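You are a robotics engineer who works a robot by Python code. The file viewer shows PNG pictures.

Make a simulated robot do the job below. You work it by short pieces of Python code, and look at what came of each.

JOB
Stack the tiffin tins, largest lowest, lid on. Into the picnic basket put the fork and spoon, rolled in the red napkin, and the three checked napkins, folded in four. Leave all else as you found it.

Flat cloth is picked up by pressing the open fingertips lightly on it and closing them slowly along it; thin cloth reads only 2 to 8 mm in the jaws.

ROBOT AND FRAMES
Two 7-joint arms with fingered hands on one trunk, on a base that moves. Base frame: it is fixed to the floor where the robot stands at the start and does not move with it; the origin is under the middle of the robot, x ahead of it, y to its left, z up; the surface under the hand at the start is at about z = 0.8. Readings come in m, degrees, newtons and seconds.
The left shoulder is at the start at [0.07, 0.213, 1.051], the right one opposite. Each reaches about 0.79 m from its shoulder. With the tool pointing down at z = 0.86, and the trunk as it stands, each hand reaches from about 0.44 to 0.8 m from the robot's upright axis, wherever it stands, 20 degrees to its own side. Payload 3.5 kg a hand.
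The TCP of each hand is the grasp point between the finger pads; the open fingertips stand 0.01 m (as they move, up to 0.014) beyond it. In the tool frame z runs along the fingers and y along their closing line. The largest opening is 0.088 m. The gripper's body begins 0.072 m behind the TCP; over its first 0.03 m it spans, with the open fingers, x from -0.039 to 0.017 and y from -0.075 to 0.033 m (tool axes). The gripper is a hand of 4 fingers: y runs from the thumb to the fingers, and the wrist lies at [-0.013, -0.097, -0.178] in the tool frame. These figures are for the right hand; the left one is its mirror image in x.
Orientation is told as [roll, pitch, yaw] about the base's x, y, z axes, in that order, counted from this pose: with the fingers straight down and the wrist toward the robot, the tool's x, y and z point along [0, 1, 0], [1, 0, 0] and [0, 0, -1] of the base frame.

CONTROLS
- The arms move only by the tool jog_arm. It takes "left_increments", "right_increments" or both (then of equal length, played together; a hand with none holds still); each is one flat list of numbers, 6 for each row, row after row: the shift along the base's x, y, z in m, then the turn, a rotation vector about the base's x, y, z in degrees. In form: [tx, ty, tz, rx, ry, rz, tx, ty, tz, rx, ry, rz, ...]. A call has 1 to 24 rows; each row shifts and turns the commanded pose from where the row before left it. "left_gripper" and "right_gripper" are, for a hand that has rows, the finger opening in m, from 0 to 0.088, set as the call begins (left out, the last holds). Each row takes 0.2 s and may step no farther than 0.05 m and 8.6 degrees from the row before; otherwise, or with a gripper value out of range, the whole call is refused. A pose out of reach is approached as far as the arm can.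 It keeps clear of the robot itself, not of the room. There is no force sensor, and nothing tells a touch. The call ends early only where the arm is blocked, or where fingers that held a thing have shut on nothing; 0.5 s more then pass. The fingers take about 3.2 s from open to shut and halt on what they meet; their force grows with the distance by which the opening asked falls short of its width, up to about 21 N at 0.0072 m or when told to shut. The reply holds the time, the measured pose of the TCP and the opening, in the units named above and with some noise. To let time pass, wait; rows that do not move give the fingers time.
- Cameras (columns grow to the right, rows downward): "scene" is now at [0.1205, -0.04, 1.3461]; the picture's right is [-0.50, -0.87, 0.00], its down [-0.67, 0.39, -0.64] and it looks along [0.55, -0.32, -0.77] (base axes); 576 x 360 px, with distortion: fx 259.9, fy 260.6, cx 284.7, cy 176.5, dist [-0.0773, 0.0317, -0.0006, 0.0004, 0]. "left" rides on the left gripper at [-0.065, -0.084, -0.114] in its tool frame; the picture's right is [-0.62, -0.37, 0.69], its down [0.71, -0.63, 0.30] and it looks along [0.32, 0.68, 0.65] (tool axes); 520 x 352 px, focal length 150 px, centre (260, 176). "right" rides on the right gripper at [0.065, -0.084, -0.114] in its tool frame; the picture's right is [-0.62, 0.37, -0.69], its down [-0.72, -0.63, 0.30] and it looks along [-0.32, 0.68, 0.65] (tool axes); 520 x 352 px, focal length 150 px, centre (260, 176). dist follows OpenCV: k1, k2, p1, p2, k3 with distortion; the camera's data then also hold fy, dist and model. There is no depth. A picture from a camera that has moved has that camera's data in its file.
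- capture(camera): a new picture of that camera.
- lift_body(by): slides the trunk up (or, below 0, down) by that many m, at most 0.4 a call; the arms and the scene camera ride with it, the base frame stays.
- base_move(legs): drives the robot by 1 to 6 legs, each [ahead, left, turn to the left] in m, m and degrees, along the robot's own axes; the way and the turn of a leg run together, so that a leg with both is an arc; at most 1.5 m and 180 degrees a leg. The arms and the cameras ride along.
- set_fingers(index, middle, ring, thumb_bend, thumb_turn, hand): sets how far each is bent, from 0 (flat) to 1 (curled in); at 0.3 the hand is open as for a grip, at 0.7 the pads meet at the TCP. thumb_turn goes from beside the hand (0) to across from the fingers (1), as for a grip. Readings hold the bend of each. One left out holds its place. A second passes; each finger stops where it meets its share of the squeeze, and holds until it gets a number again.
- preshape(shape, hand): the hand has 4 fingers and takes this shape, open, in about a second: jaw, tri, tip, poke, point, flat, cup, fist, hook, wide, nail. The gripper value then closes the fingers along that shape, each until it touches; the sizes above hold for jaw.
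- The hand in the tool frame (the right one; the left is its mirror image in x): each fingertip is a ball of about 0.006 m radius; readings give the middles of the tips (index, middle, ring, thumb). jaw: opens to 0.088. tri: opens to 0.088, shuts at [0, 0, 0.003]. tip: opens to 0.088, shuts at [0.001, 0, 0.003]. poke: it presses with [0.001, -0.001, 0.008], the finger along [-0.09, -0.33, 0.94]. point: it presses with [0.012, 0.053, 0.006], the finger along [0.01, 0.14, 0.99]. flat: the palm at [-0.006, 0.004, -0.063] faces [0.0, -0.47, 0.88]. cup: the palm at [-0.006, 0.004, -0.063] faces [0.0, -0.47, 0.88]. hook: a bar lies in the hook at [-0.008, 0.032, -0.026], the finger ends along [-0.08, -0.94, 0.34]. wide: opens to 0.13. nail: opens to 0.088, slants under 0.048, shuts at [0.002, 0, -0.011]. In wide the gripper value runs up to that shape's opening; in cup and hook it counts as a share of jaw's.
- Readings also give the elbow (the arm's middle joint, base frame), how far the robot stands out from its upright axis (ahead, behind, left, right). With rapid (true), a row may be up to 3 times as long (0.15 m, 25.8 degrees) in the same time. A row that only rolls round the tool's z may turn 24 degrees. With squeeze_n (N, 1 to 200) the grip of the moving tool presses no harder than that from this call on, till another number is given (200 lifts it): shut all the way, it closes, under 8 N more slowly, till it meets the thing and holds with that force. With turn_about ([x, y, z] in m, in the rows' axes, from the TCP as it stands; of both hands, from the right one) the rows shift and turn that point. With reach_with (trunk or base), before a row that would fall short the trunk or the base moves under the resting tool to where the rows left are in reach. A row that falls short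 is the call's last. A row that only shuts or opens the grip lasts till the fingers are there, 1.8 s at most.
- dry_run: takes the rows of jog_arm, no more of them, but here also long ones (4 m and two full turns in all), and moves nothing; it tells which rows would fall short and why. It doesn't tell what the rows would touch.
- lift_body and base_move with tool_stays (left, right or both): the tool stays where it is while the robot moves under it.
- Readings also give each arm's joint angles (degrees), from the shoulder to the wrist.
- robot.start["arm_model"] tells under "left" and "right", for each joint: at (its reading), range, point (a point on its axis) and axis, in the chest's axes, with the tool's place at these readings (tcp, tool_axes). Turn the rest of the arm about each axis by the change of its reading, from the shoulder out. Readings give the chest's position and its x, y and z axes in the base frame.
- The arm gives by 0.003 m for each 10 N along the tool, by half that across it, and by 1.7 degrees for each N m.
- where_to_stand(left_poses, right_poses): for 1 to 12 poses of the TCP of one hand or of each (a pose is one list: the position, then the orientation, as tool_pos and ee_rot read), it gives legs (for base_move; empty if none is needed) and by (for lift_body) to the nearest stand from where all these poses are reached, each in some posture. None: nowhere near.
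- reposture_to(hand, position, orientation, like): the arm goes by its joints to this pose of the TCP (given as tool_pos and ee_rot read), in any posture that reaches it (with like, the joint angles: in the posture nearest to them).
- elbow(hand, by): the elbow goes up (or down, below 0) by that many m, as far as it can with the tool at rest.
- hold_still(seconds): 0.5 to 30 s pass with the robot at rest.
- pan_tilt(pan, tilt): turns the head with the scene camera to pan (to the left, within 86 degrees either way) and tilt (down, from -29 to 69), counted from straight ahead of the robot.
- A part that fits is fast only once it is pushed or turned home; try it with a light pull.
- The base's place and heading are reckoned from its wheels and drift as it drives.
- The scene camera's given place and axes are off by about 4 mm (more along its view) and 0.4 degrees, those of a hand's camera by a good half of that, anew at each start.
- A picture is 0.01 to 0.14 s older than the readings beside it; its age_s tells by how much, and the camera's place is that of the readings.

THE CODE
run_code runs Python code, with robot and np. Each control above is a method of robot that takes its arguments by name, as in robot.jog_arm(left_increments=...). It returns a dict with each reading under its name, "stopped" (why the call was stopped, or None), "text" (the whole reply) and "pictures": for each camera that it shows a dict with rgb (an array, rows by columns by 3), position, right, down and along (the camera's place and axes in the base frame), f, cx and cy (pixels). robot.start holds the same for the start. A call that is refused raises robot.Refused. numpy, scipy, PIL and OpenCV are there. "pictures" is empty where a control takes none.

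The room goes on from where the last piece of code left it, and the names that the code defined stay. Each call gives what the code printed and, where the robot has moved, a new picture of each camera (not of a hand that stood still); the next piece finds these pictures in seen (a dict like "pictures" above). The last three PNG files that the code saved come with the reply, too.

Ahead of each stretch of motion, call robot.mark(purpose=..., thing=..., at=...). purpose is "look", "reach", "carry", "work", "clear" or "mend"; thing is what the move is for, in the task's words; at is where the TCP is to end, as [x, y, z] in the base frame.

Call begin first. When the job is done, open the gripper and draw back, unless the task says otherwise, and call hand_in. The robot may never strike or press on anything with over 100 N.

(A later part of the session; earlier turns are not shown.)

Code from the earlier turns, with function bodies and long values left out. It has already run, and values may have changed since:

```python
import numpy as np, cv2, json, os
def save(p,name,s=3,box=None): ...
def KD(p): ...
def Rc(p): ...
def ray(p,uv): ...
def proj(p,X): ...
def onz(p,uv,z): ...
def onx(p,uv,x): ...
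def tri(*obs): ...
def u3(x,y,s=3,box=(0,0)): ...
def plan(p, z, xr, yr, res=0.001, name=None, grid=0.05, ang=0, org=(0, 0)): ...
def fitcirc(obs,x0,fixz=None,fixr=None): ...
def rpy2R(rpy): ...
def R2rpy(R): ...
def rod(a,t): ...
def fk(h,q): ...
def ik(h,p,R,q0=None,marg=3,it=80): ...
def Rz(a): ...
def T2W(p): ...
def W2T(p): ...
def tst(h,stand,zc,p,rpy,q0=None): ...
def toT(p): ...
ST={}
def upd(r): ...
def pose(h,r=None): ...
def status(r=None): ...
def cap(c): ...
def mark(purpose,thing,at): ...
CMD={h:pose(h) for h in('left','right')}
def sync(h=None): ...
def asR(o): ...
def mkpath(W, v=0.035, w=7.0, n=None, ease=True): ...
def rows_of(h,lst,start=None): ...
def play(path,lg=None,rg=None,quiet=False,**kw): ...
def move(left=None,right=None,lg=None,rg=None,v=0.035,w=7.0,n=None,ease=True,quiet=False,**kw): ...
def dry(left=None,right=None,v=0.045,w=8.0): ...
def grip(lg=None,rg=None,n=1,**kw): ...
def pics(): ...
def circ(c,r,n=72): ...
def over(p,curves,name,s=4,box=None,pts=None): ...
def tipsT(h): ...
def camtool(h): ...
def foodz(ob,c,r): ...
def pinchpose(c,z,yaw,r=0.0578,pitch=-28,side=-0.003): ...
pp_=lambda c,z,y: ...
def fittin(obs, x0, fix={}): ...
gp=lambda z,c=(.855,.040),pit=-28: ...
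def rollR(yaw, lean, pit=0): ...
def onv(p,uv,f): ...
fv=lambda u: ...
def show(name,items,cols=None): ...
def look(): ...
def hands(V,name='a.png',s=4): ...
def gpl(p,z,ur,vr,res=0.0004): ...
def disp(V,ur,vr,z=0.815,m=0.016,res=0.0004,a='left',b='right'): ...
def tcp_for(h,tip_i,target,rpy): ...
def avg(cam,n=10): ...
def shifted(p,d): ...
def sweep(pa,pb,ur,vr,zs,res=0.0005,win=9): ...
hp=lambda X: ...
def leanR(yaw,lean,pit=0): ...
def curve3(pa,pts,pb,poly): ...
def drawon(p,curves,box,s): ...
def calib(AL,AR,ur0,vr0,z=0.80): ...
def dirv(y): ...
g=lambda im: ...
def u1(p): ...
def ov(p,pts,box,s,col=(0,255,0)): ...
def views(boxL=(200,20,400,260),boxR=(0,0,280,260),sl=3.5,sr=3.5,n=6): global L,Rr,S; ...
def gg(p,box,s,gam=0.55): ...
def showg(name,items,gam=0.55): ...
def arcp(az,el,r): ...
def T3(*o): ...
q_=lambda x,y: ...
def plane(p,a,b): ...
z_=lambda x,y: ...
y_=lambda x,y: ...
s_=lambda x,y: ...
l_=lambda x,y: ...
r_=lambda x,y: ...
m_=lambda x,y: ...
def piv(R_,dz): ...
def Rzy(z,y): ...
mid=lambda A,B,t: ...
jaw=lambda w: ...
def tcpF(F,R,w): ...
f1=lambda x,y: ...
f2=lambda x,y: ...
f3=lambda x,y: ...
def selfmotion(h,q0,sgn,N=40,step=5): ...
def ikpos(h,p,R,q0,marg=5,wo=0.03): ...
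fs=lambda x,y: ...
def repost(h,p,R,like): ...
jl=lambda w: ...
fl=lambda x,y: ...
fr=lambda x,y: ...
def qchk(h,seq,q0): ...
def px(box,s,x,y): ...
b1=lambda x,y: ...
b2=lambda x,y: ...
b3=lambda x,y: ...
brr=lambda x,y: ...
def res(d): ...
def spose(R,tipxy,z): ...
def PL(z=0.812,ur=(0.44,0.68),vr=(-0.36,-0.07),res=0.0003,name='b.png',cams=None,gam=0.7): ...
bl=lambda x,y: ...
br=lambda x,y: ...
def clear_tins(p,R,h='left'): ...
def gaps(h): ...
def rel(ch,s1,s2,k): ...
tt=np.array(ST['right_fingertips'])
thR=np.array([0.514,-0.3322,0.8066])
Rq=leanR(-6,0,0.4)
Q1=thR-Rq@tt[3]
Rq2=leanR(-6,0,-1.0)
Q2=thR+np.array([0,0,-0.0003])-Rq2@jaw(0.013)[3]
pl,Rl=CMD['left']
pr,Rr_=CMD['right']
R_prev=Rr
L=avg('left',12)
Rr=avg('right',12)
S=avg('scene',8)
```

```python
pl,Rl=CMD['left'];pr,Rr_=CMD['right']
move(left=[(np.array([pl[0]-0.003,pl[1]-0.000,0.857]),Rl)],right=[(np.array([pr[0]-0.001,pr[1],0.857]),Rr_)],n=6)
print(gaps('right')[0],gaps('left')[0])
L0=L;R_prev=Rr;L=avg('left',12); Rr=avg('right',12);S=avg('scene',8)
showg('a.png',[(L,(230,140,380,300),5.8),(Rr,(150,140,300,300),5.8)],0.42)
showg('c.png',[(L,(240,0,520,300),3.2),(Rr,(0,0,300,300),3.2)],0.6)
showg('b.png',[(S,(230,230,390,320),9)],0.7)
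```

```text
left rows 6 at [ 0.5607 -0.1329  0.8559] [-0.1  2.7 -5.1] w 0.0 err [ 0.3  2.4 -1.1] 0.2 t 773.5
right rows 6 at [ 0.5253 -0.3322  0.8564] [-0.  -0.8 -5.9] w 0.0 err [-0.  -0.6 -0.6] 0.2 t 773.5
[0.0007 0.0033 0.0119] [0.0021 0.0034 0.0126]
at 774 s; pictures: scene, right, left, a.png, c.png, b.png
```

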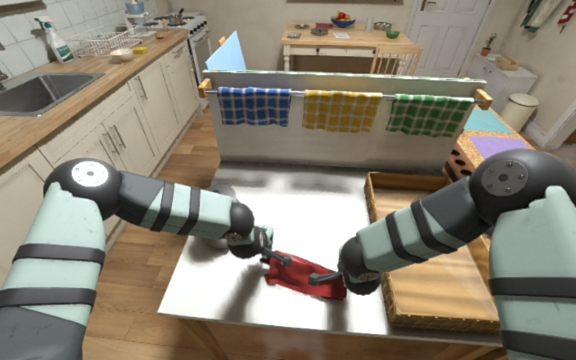

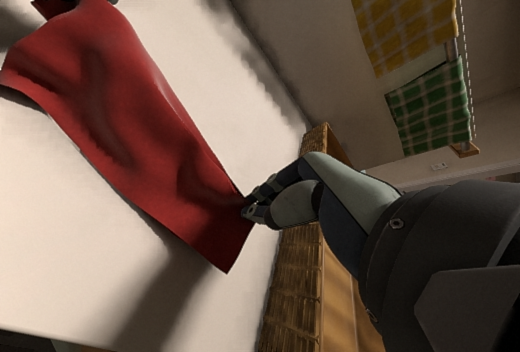

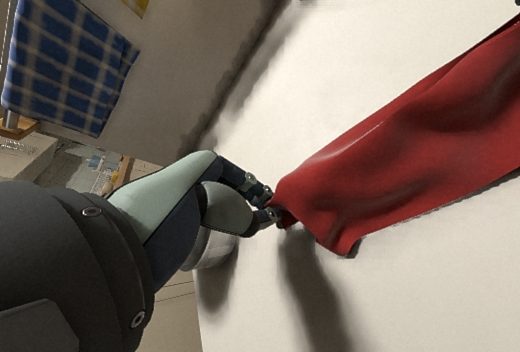

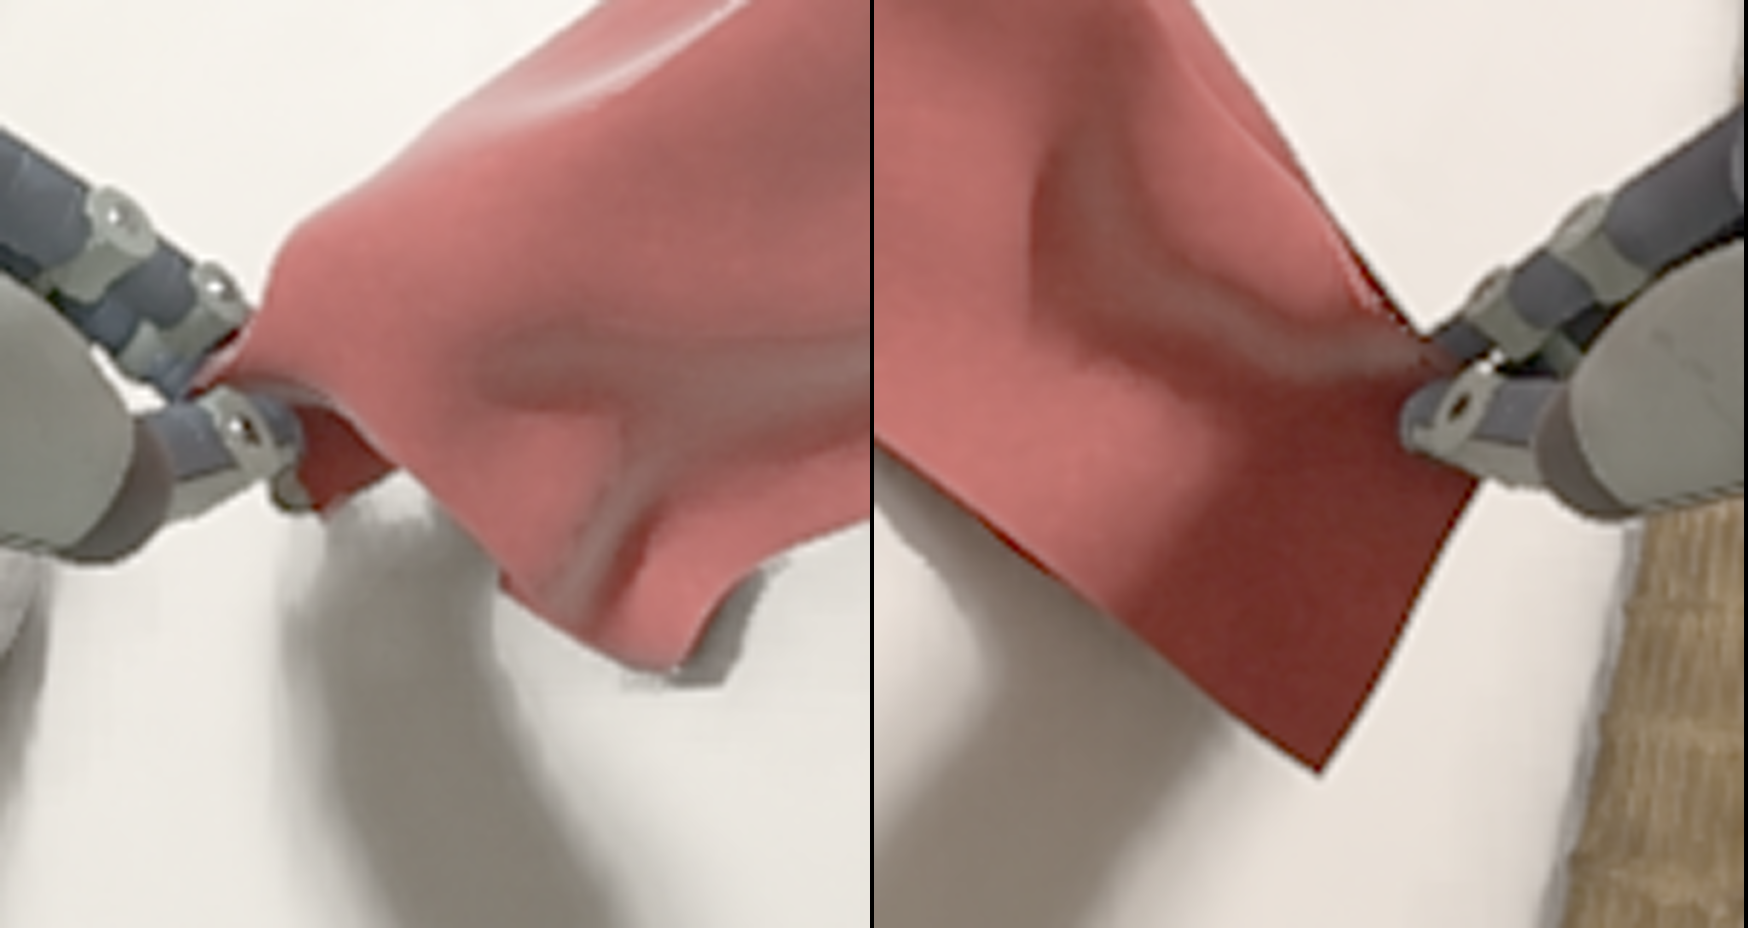

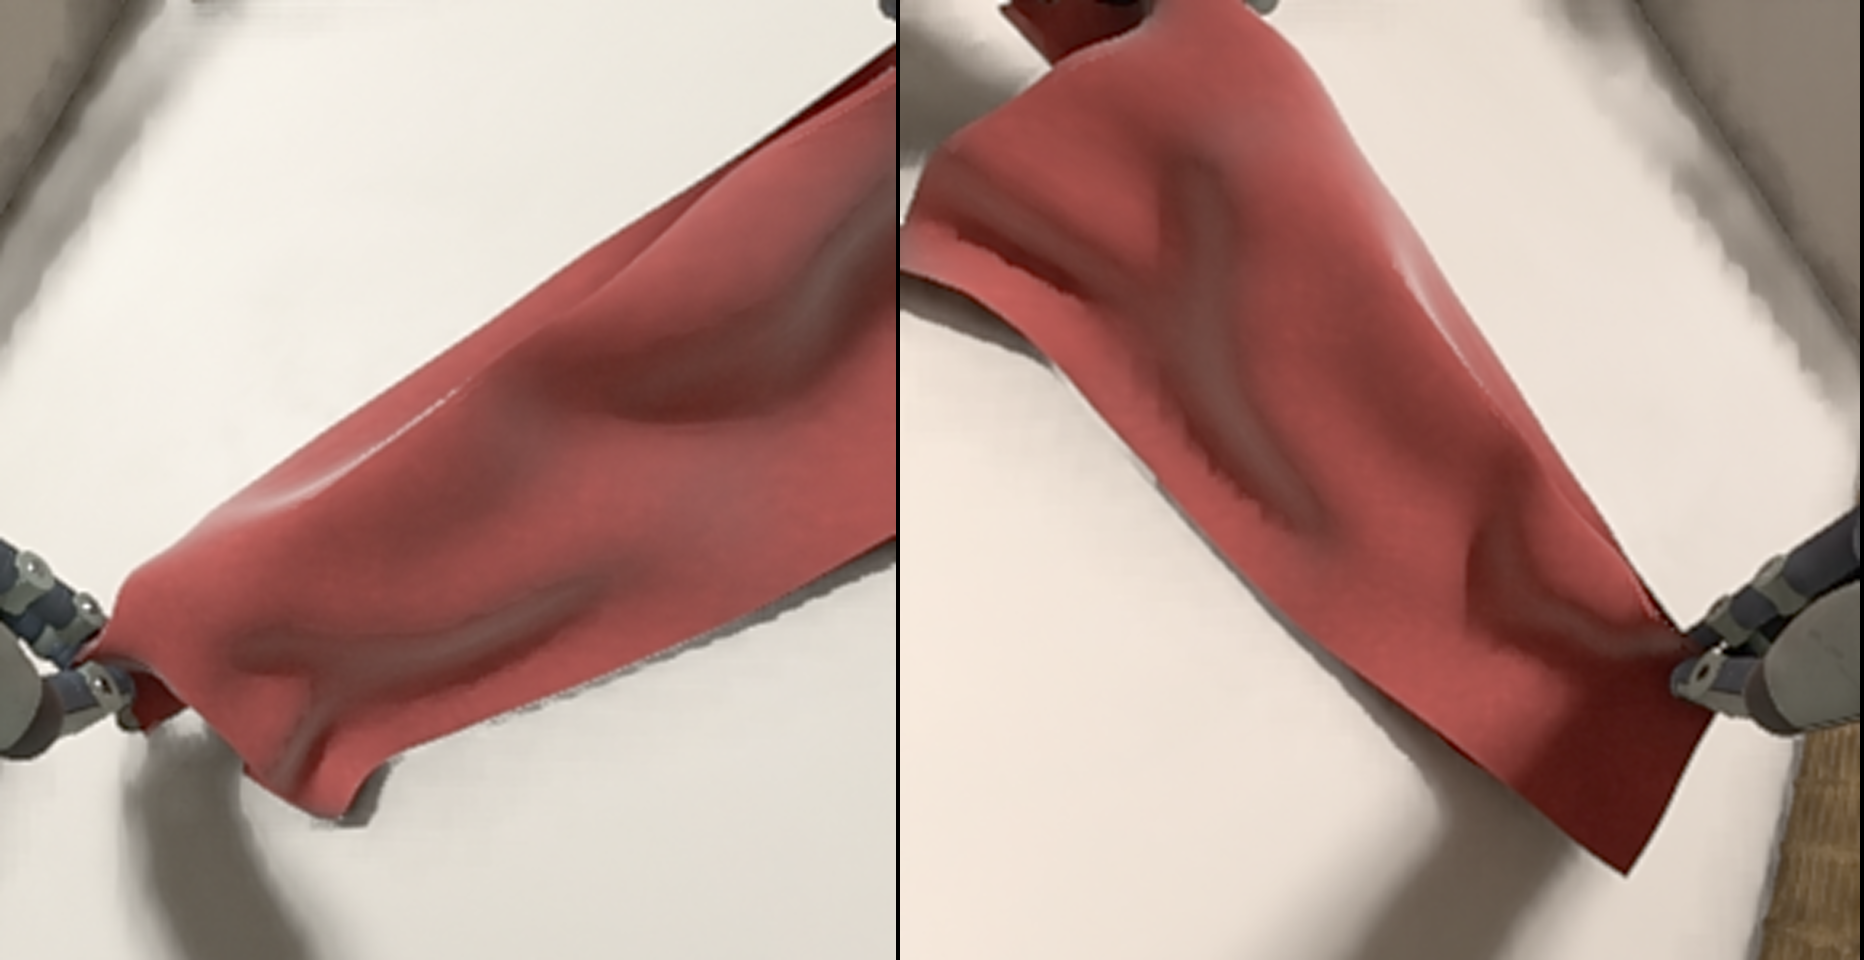

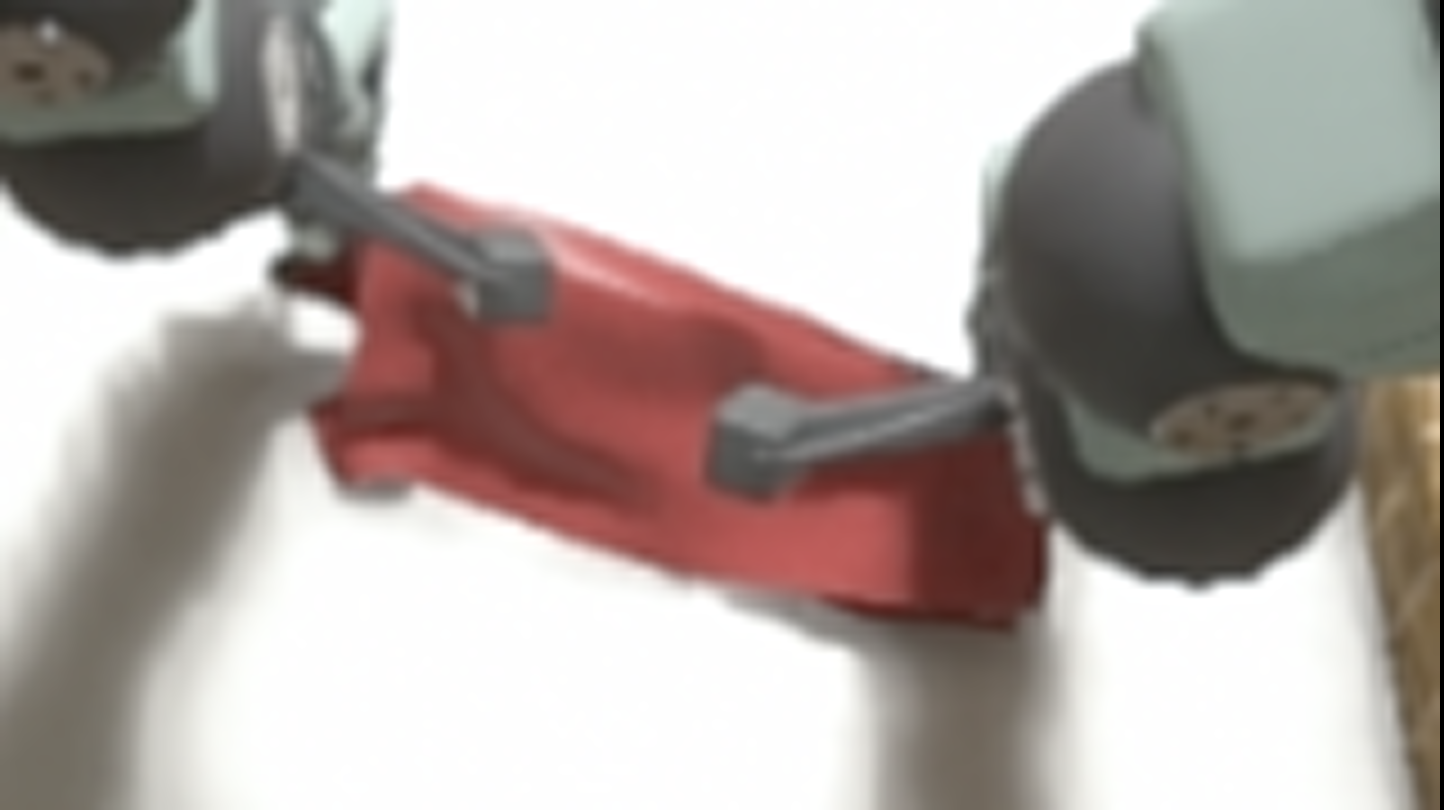

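```python
S=avg('scene',20)
for uv in [(317.8,296.7),(330,298.8),(342,299.5)]:
    print([onz(S,uv,z).round(3) for z in (0.805,0.82,0.835)])
for uv in [(171.7,233),(183.8,240)]:
    print([onz(Rr,uv,z).round(3) for z in (0.805,0.82,0.835)])
print(tri((S,(346,295)),(Rr,(227,273))))
Rr=avg('right',20)
showg('a.png',[(S,(300,265,370,315),13),(Rr,(130,190,240,290),8.5)],0.42)
```

```text
[array([ 0.477, -0.277,  0.805]), array([ 0.471, -0.276,  0.82 ]), array([ 0.464, -0.274,  0.835])]
[array([ 0.474, -0.308,  0.805]), array([ 0.468, -0.306,  0.82 ]), array([ 0.461, -0.304,  0.835])]
[array([ 0.474, -0.339,  0.805]), array([ 0.468, -0.336,  0.82 ]), array([ 0.462, -0.333,  0.835])]
[array([ 0.477, -0.295,  0.805]), array([ 0.475, -0.292,  0.82 ]), array([ 0.472, -0.288,  0.835])]
[array([ 0.477, -0.309,  0.805]), array([ 0.474, -0.304,  0.82 ]), array([ 0.472, -0.3  ,  0.835])]
(array([ 0.4647, -0.3397,  0.8519]), [0.0017, 0.0017])
at 774 s; pictures: a.png
```

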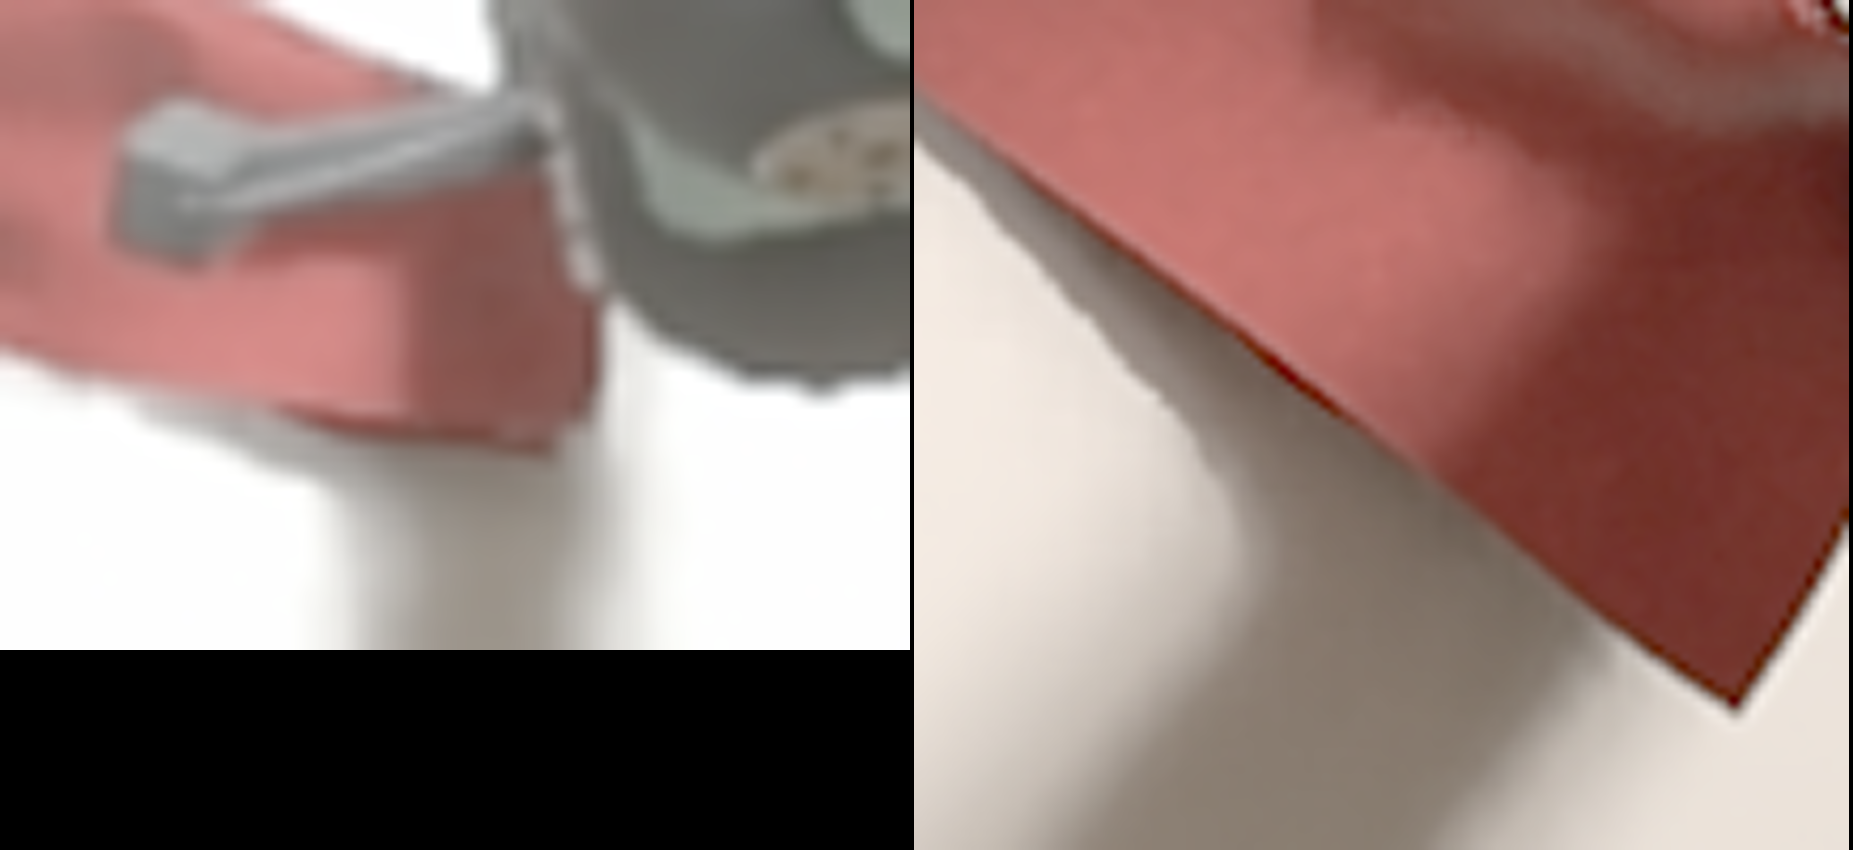

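```python
mark('mend','fork and spoon in the red napkin',[0.52,-0.30,0.875])
pl,Rl=CMD['left'];pr,Rr_=CMD['right']
move(left=[(pl+np.array([0,-0.001,0]),leanR(-10,10,2.5))],right=[(np.array([0.521,-0.332,0.838]),Rr_),(np.array([0.518,-0.332,0.826]),leanR(-8,0,0))],n=5)
upd(robot.preshape(shape='tri',hand='right'))
print(np.round(ST['right_fingertips'],4))
move(right=[(np.array([0.52,-0.325,0.85]),leanR(-10,-6,0)),(np.array([0.524,-0.305,0.872]),leanR(-12,-14,0))],v=0.025)
L=avg('left',12); Rr=avg('right',12);S=avg('scene',8)
showg('c.png',[(L,(200,0,520,300),2.9),(Rr,(0,0,320,300),2.9)],0.6)
showg('b.png',[(S,(230,210,390,320),9)],0.7)
```

```text
Traceback (most recent call last):
  File "code399", line 3, in <module>
    move(left=[(pl+np.array([0,-0.001,0]),leanR(-10,10,2.5))],right=[(np.array([0.521,-0.332,0.838]),Rr_),(np.array([0.518,-0.332,0.826]),leanR(-8,0,0))],n=5)
    ~~~~^^^^^^^^^^^^^^^^^^^^^^^^^^^^^^^^^^^^^^^^^^^^^^^^^^^^^^^^^^^^^^^^^^^^^^^^^^^^^^^^^^^^^^^^^^^^^^^^^^^^^^^^^^^^^^^^^^^^^^^^^^^^^^^^^^^^^^^^^^^^^^^^^^^^^^
  File "code12", line 61, in move
    return play(mkpath(W,v,w,n,ease),lg,rg,quiet,**kw)
                ~~~~~~^^^^^^^^^^^^^^
  File "code12", line 27, in mkpath
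    Pp=PchipInterpolator(s,np.array([k[0] for k in K[h]]))(ss)
       ~~~~~~~~~~~~~~~~~^^^^^^^^^^^^^^^^^^^^^^^^^^^^^^^^^^
ValueError: The length of `y` along `axis`=0 doesn't match the length of `x`
at 774 s; pictures: none, as the robot has not moved
```

```python
pl,Rl=CMD['left'];pr,Rr_=CMD['right']
move(left=[(pl+np.array([0,-0.0005,0]),leanR(-7.5,5,2.5)),(pl+np.array([0,-0.001,0]),leanR(-10,10,2.5))],right=[(np.array([0.521,-0.332,0.840]),Rr_),(np.array([0.518,-0.332,0.826]),leanR(-8,0,0))],n=5)
upd(robot.preshape(shape='tri',hand='right'))
print(np.round(ST['right_fingertips'],4))
move(right=[(np.array([0.52,-0.325,0.85]),leanR(-10,-6,0)),(np.array([0.524,-0.305,0.872]),leanR(-12,-14,0))],v=0.025)
L=avg('left',12); Rr=avg('right',12);S=avg('scene',8)
showg('c.png',[(L,(200,0,520,300),2.9),(Rr,(0,0,320,300),2.9)],0.6)
showg('b.png',[(S,(230,210,390,320),9)],0.7)
```

```text
left rows 5 at [ 0.5608 -0.1335  0.8555] [ -9.8   2.5 -10.6] w 0.0 err [ 0.4  2.8 -1.5] 0.3 t 775.2
right rows 5 at [ 0.518  -0.3321  0.8254] [-0.2  0.1 -7.7] w 0.0 err [-0.  -0.1 -0.6] 0.4 t 775.2
[[ 0.0077  0.047   0.0024]
 [-0.0066  0.0452  0.0046]
 [-0.0209 -0.0072 -0.0459]
 [ 0.0001 -0.0451  0.003 ]]
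right rows 4 at [ 0.5235 -0.3053  0.8721] [ 13.7  -0.1 -11.7] w 0.0878 err [-0.5 -0.3  0.1] 0.4 t 777.4
at 777 s; pictures: scene, right, left, c.png, b.png
```

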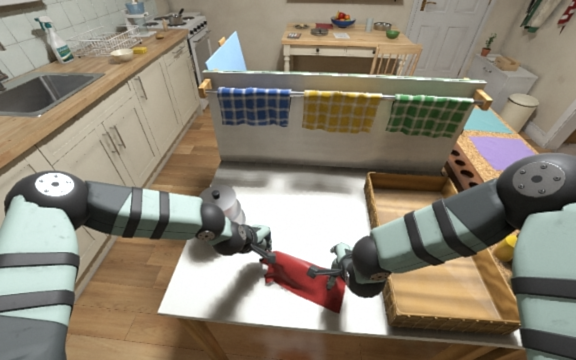

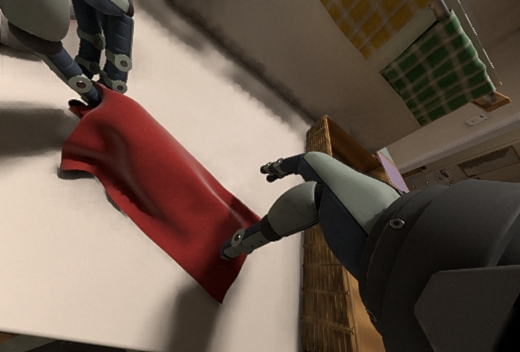

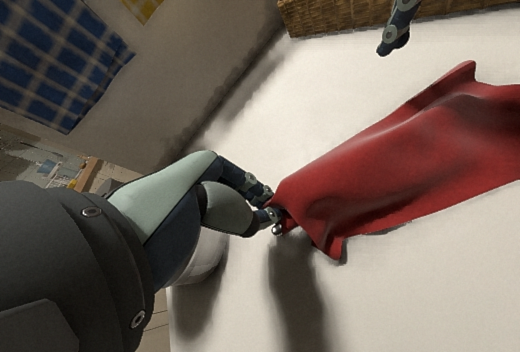

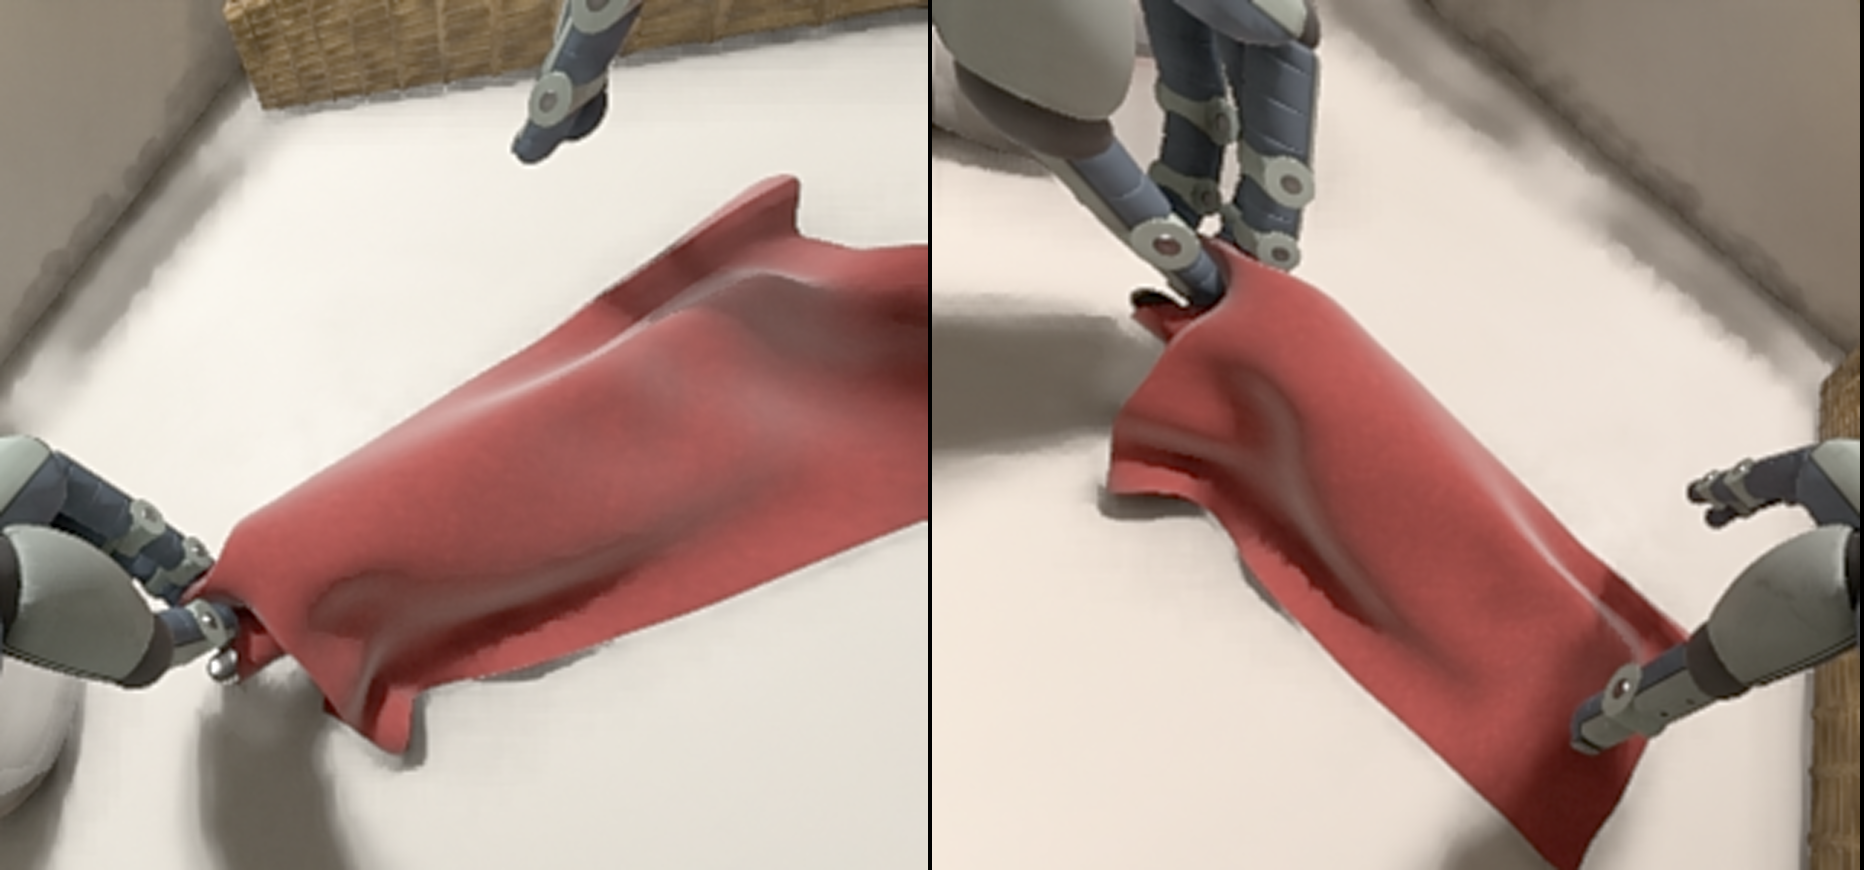

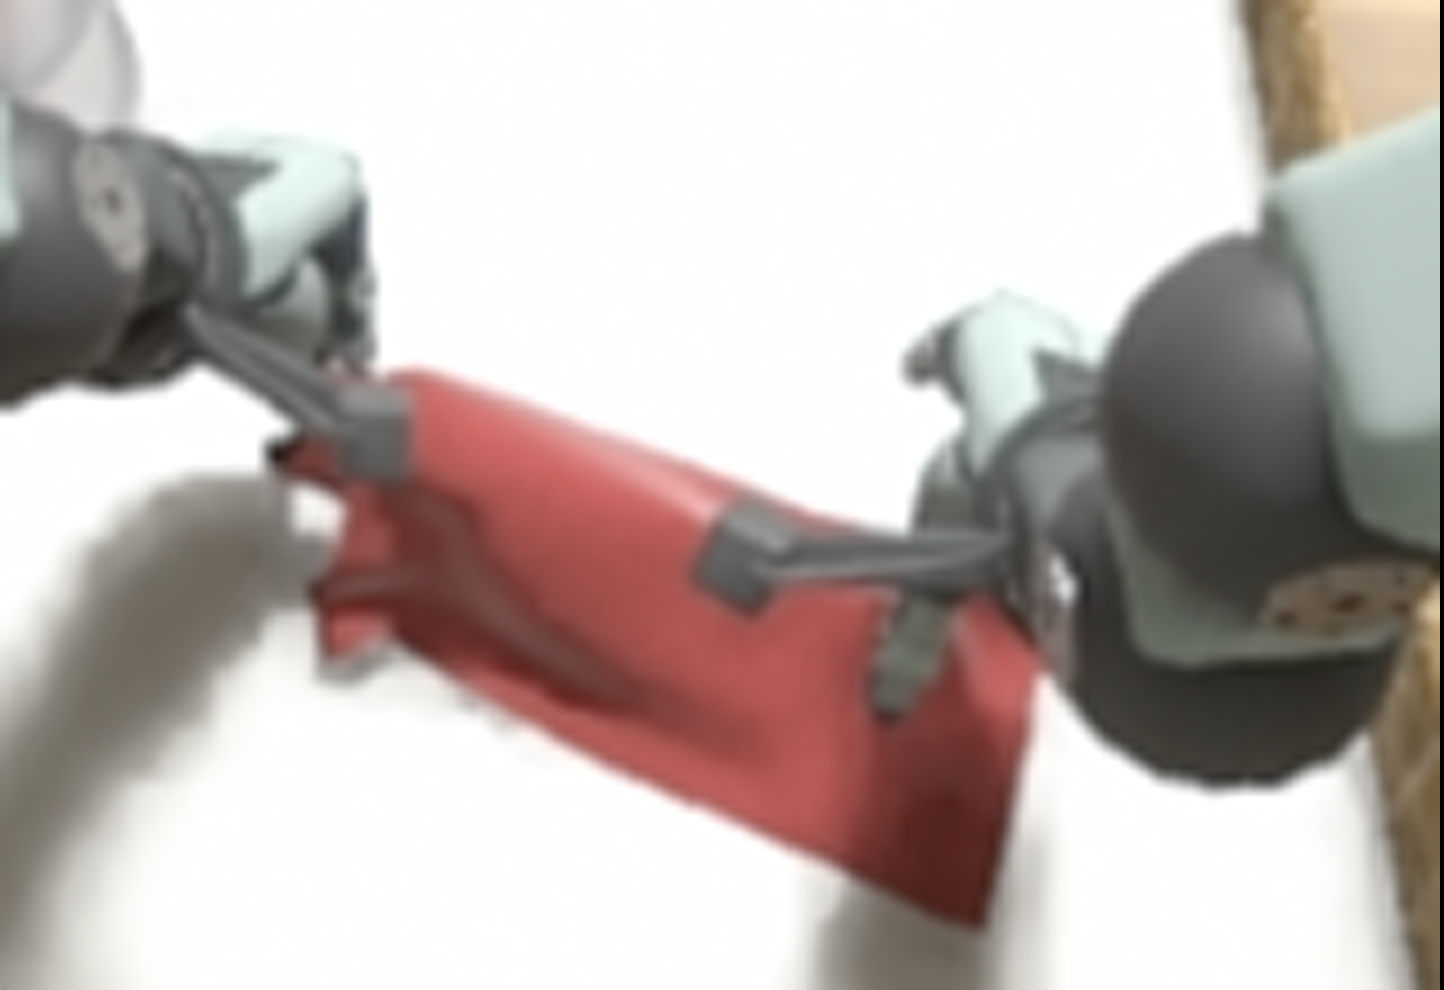

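```python
Pl=np.array([0.557,-0.147,0.886]);Rl=leanR(-14,20,2.5)
print(clear_tins(Pl,Rl))
Pr=np.array([0.524,-0.272,0.872]);Rq=leanR(-14,-14,0)
print((Pl+Rl@np.array([-0.065,-0.084,-0.114])).round(3),(Pr+Rq@np.array([0.065,-0.084,-0.114])).round(3))
qchk('left',[(Pl,Rl)],ST['left_joint angles']);qchk('right',[(Pr,Rq),(np.array([0.52,-0.258,0.812]),leanR(-15,-10,0))],ST['right_joint angles'])
print(dry(left=[(Pl,Rl)],right=[(Pr,Rq)]))
```

```text
[0.053 0.074 0.114 0.174]
[ 0.475 -0.148  1.019] [ 0.451 -0.217  0.998]
[106.  37.  51. 109.  24.  14. -33.] 0.0002 [0.37 0.15 1.22]
[115.   5.  43. 117.  48.  33.  34.] 0.0001 [ 0.4  -0.45  1.28]
[105.  -3.  41. 108.  51.  34.  37.] 0.0002 [ 0.41 -0.4   1.23]
every row is in reach
left fingertips at the last pose, as now bent (base frame): [[0.521, -0.247, 0.884], [0.527, -0.236, 0.879], [0.53, -0.22, 0.877], [0.512, -0.235, 0.883]]
right fingertips at the last pose, as now bent (base frame): [[0.516, -0.374, 0.871], [0.51, -0.387, 0.867], [0.449, -0.388, 0.912], [0.421, -0.34, 0.87]]
{'stopped': None, 'text': 'every row is in reach\nleft fingertips at the last pose, as now bent (base frame): [[0.521, -0.247, 0.884], [0.527, -0.236, 0.879], [0.53, -0.22, 0.877], [0.512, -0.235, 0.883]]\nright fingertips at the last pose, as now bent (base frame): [[0.516, -0.374, 0.871], [0.51, -0.387, 0.867], [0.449, -0.388, 0.912], [0.421, -0.34, 0.87]]', 'every row is in reach': '', 'left fingertips at the last pose, as now bent (base frame)': [[0.521, -0.247, 0.884], [0.527, -0.236, 0.879], [0.53, -0.22, 0.877], [0.512, -0.235, 0.883]], 'right fingertips at the last pose, as now bent (base frame)': [[0.516, -0.374, 0.871], [0.51, -0.387, 0.867], [0.449, -0.388, 0.912], [0.421, -0.34, 0.87]], 'pictures': {}}
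at 777 s; pictures: scene
```

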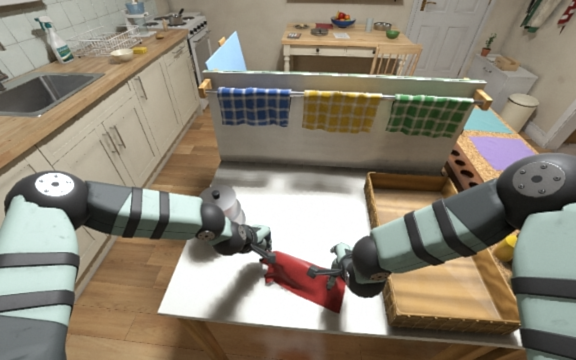

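```python
mark('reach','fork and spoon in the red napkin',[0.52,-0.258,0.812])
move(left=[(Pl,Rl)],right=[(Pr+np.array([0,0,0.004]),Rq)],n=7)
L=avg('left',12); Rr=avg('right',12);S=avg('scene',8)
showg('c.png',[(L,(200,0,520,300),2.9),(Rr,(0,20,320,320),2.9)],0.6)
showg('a.png',[(S,(230,210,390,320),9)],0.7)
PL(z=0.806,ur=(0.42,0.64),vr=(-0.38,-0.10),res=0.0003)
```

```text
left rows 7 at [ 0.5574 -0.1437  0.8847] [-19.9   2.5 -14.7] w 0.0 err [ 0.4  3.3 -1.3] 0.2 t 779.1
right rows 7 at [ 0.5239 -0.2725  0.8752] [ 13.6   0.2 -14. ] w 0.0878 err [-0.1 -0.5 -0.8] 0.4 t 779.1
at 779 s; pictures: scene, right, left, c.png, a.png, b.png
```

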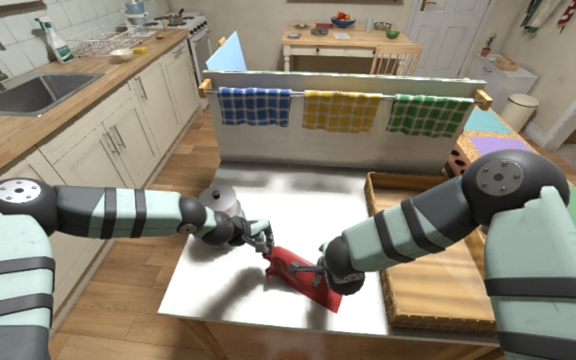

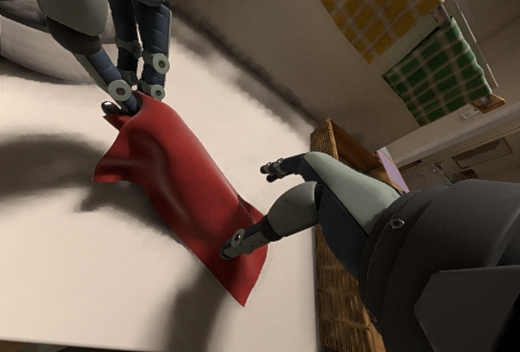

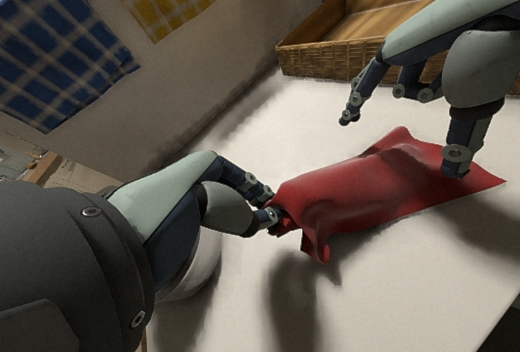

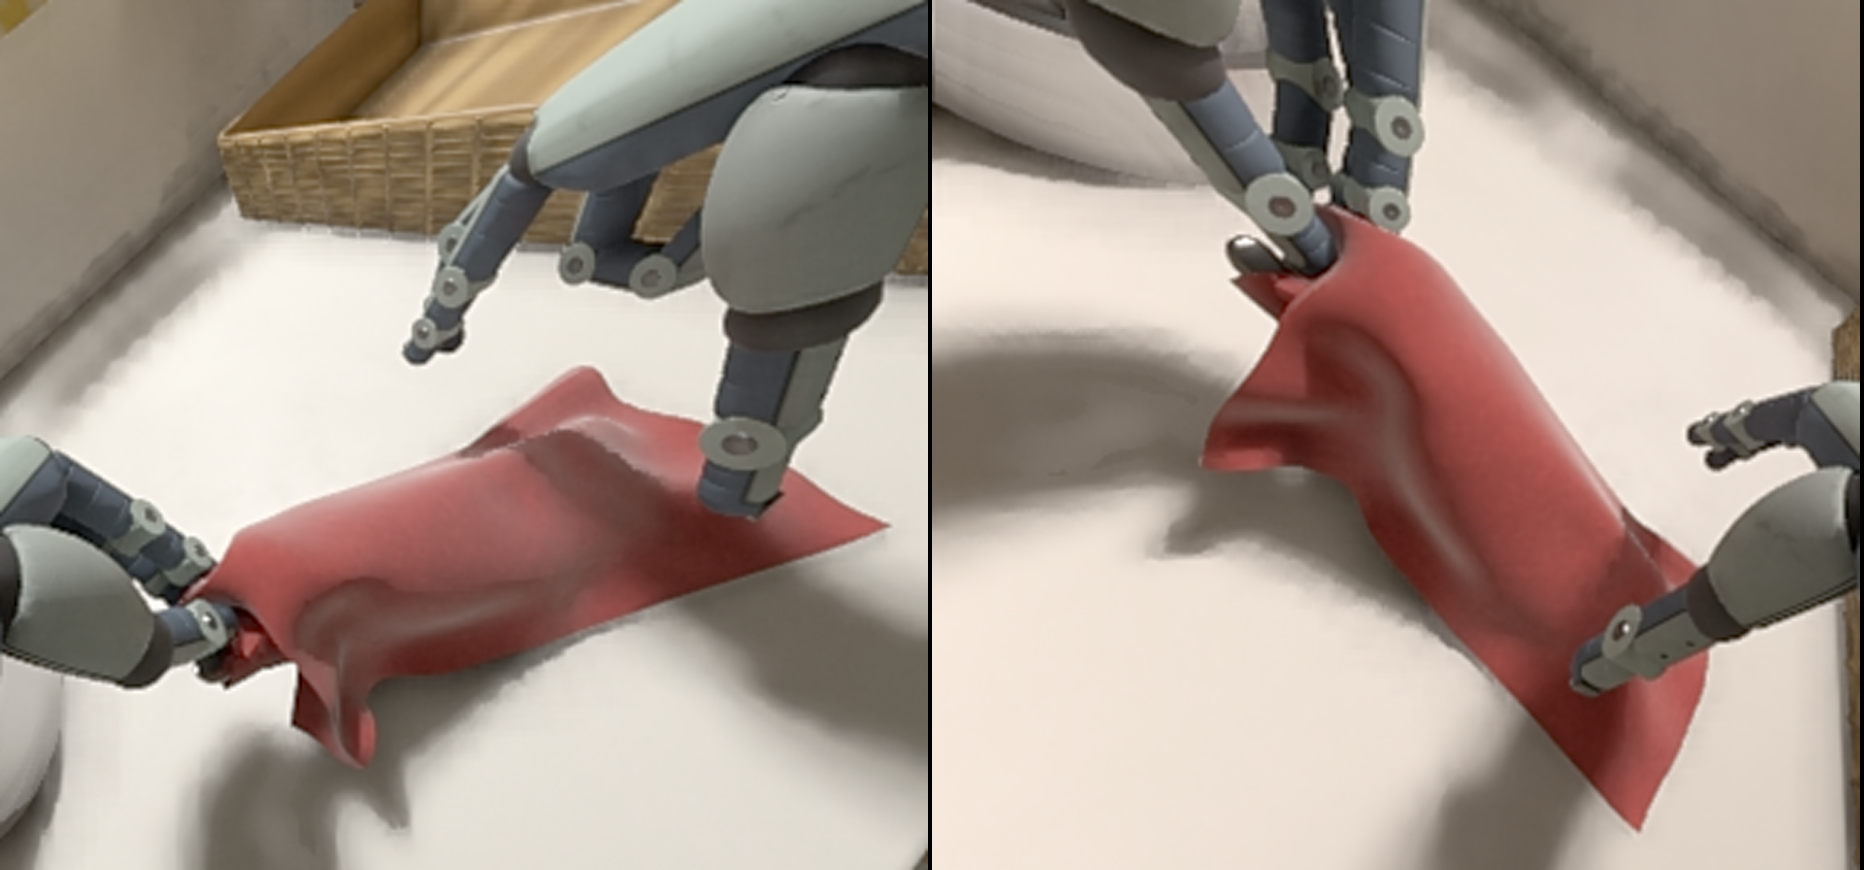

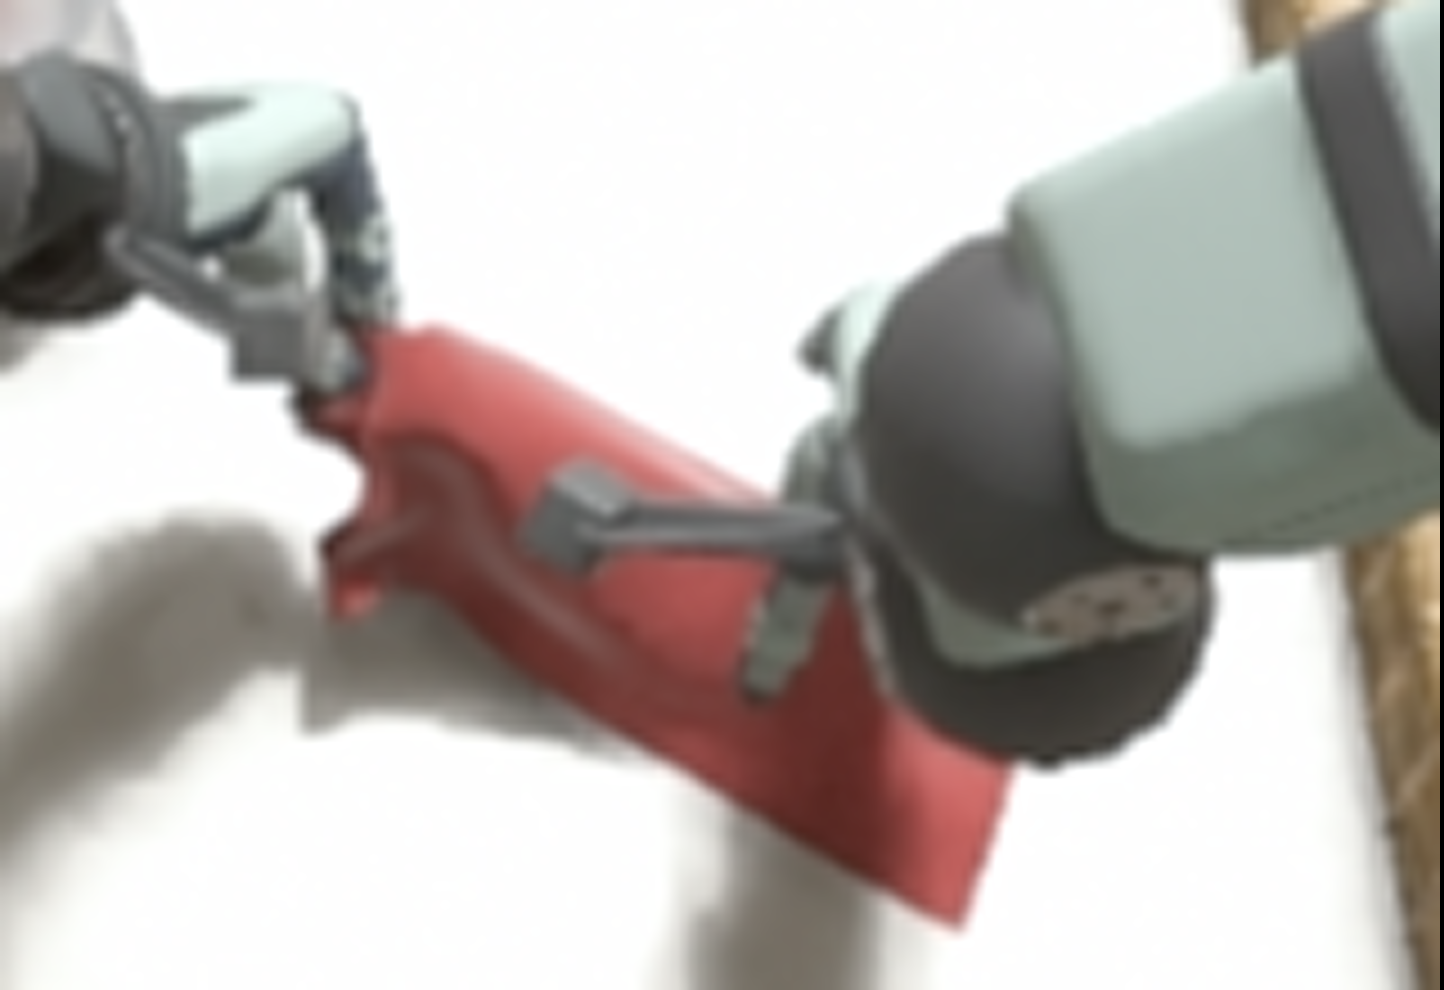

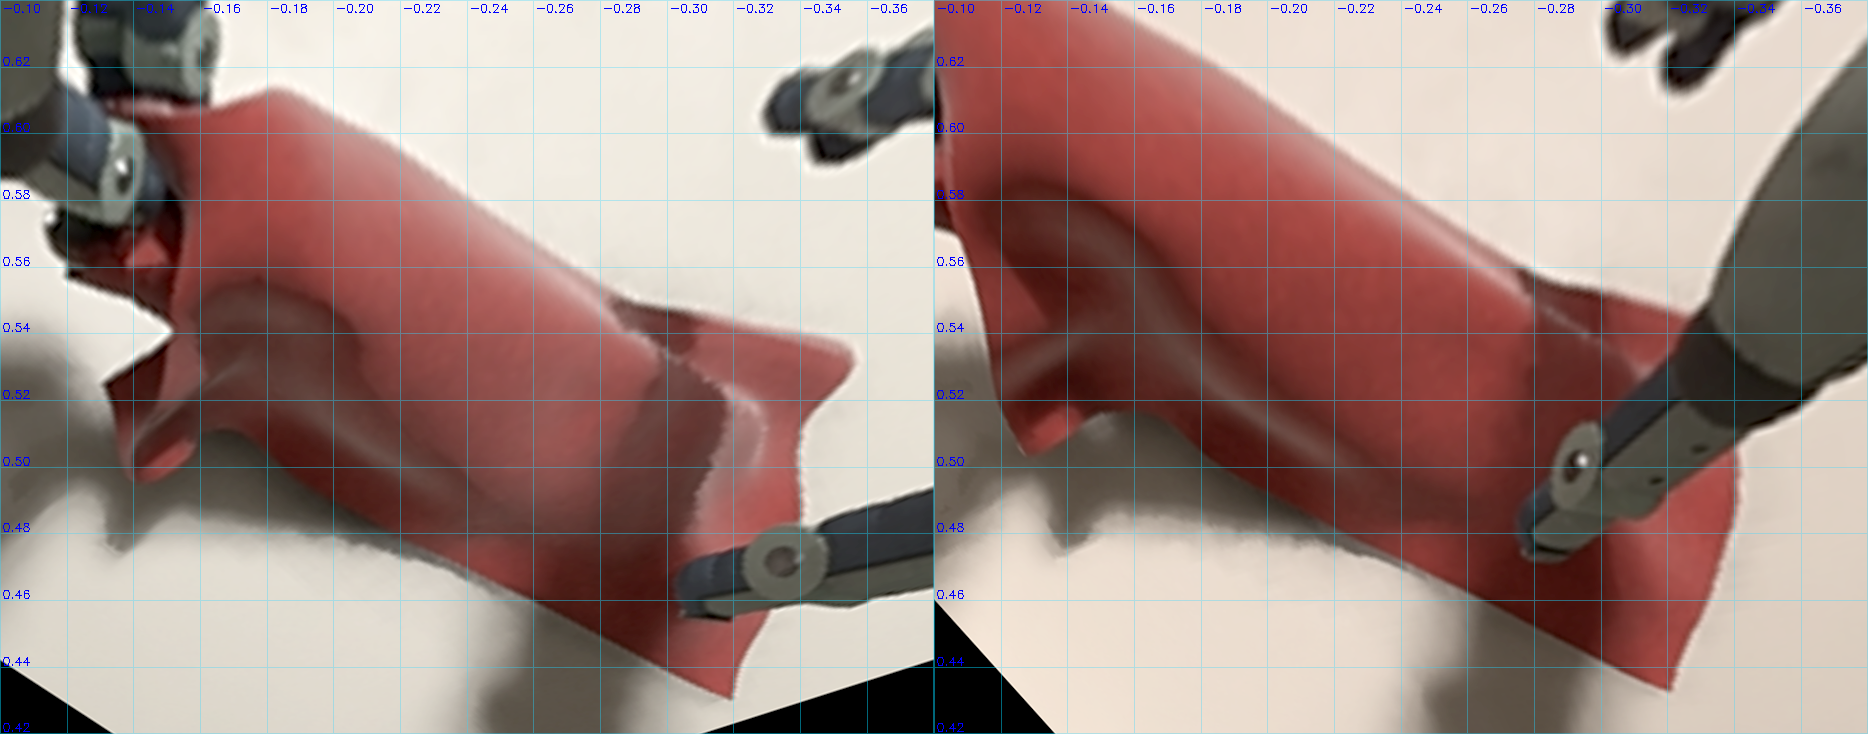

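```python
L=avg('left',24); Rr=avg('right',24)
showg('a.png',[(L,(250,190,320,255),13),(Rr,(90,75,165,145),12.5)],0.4)
```

```text
at 779 s; pictures: a.png
```

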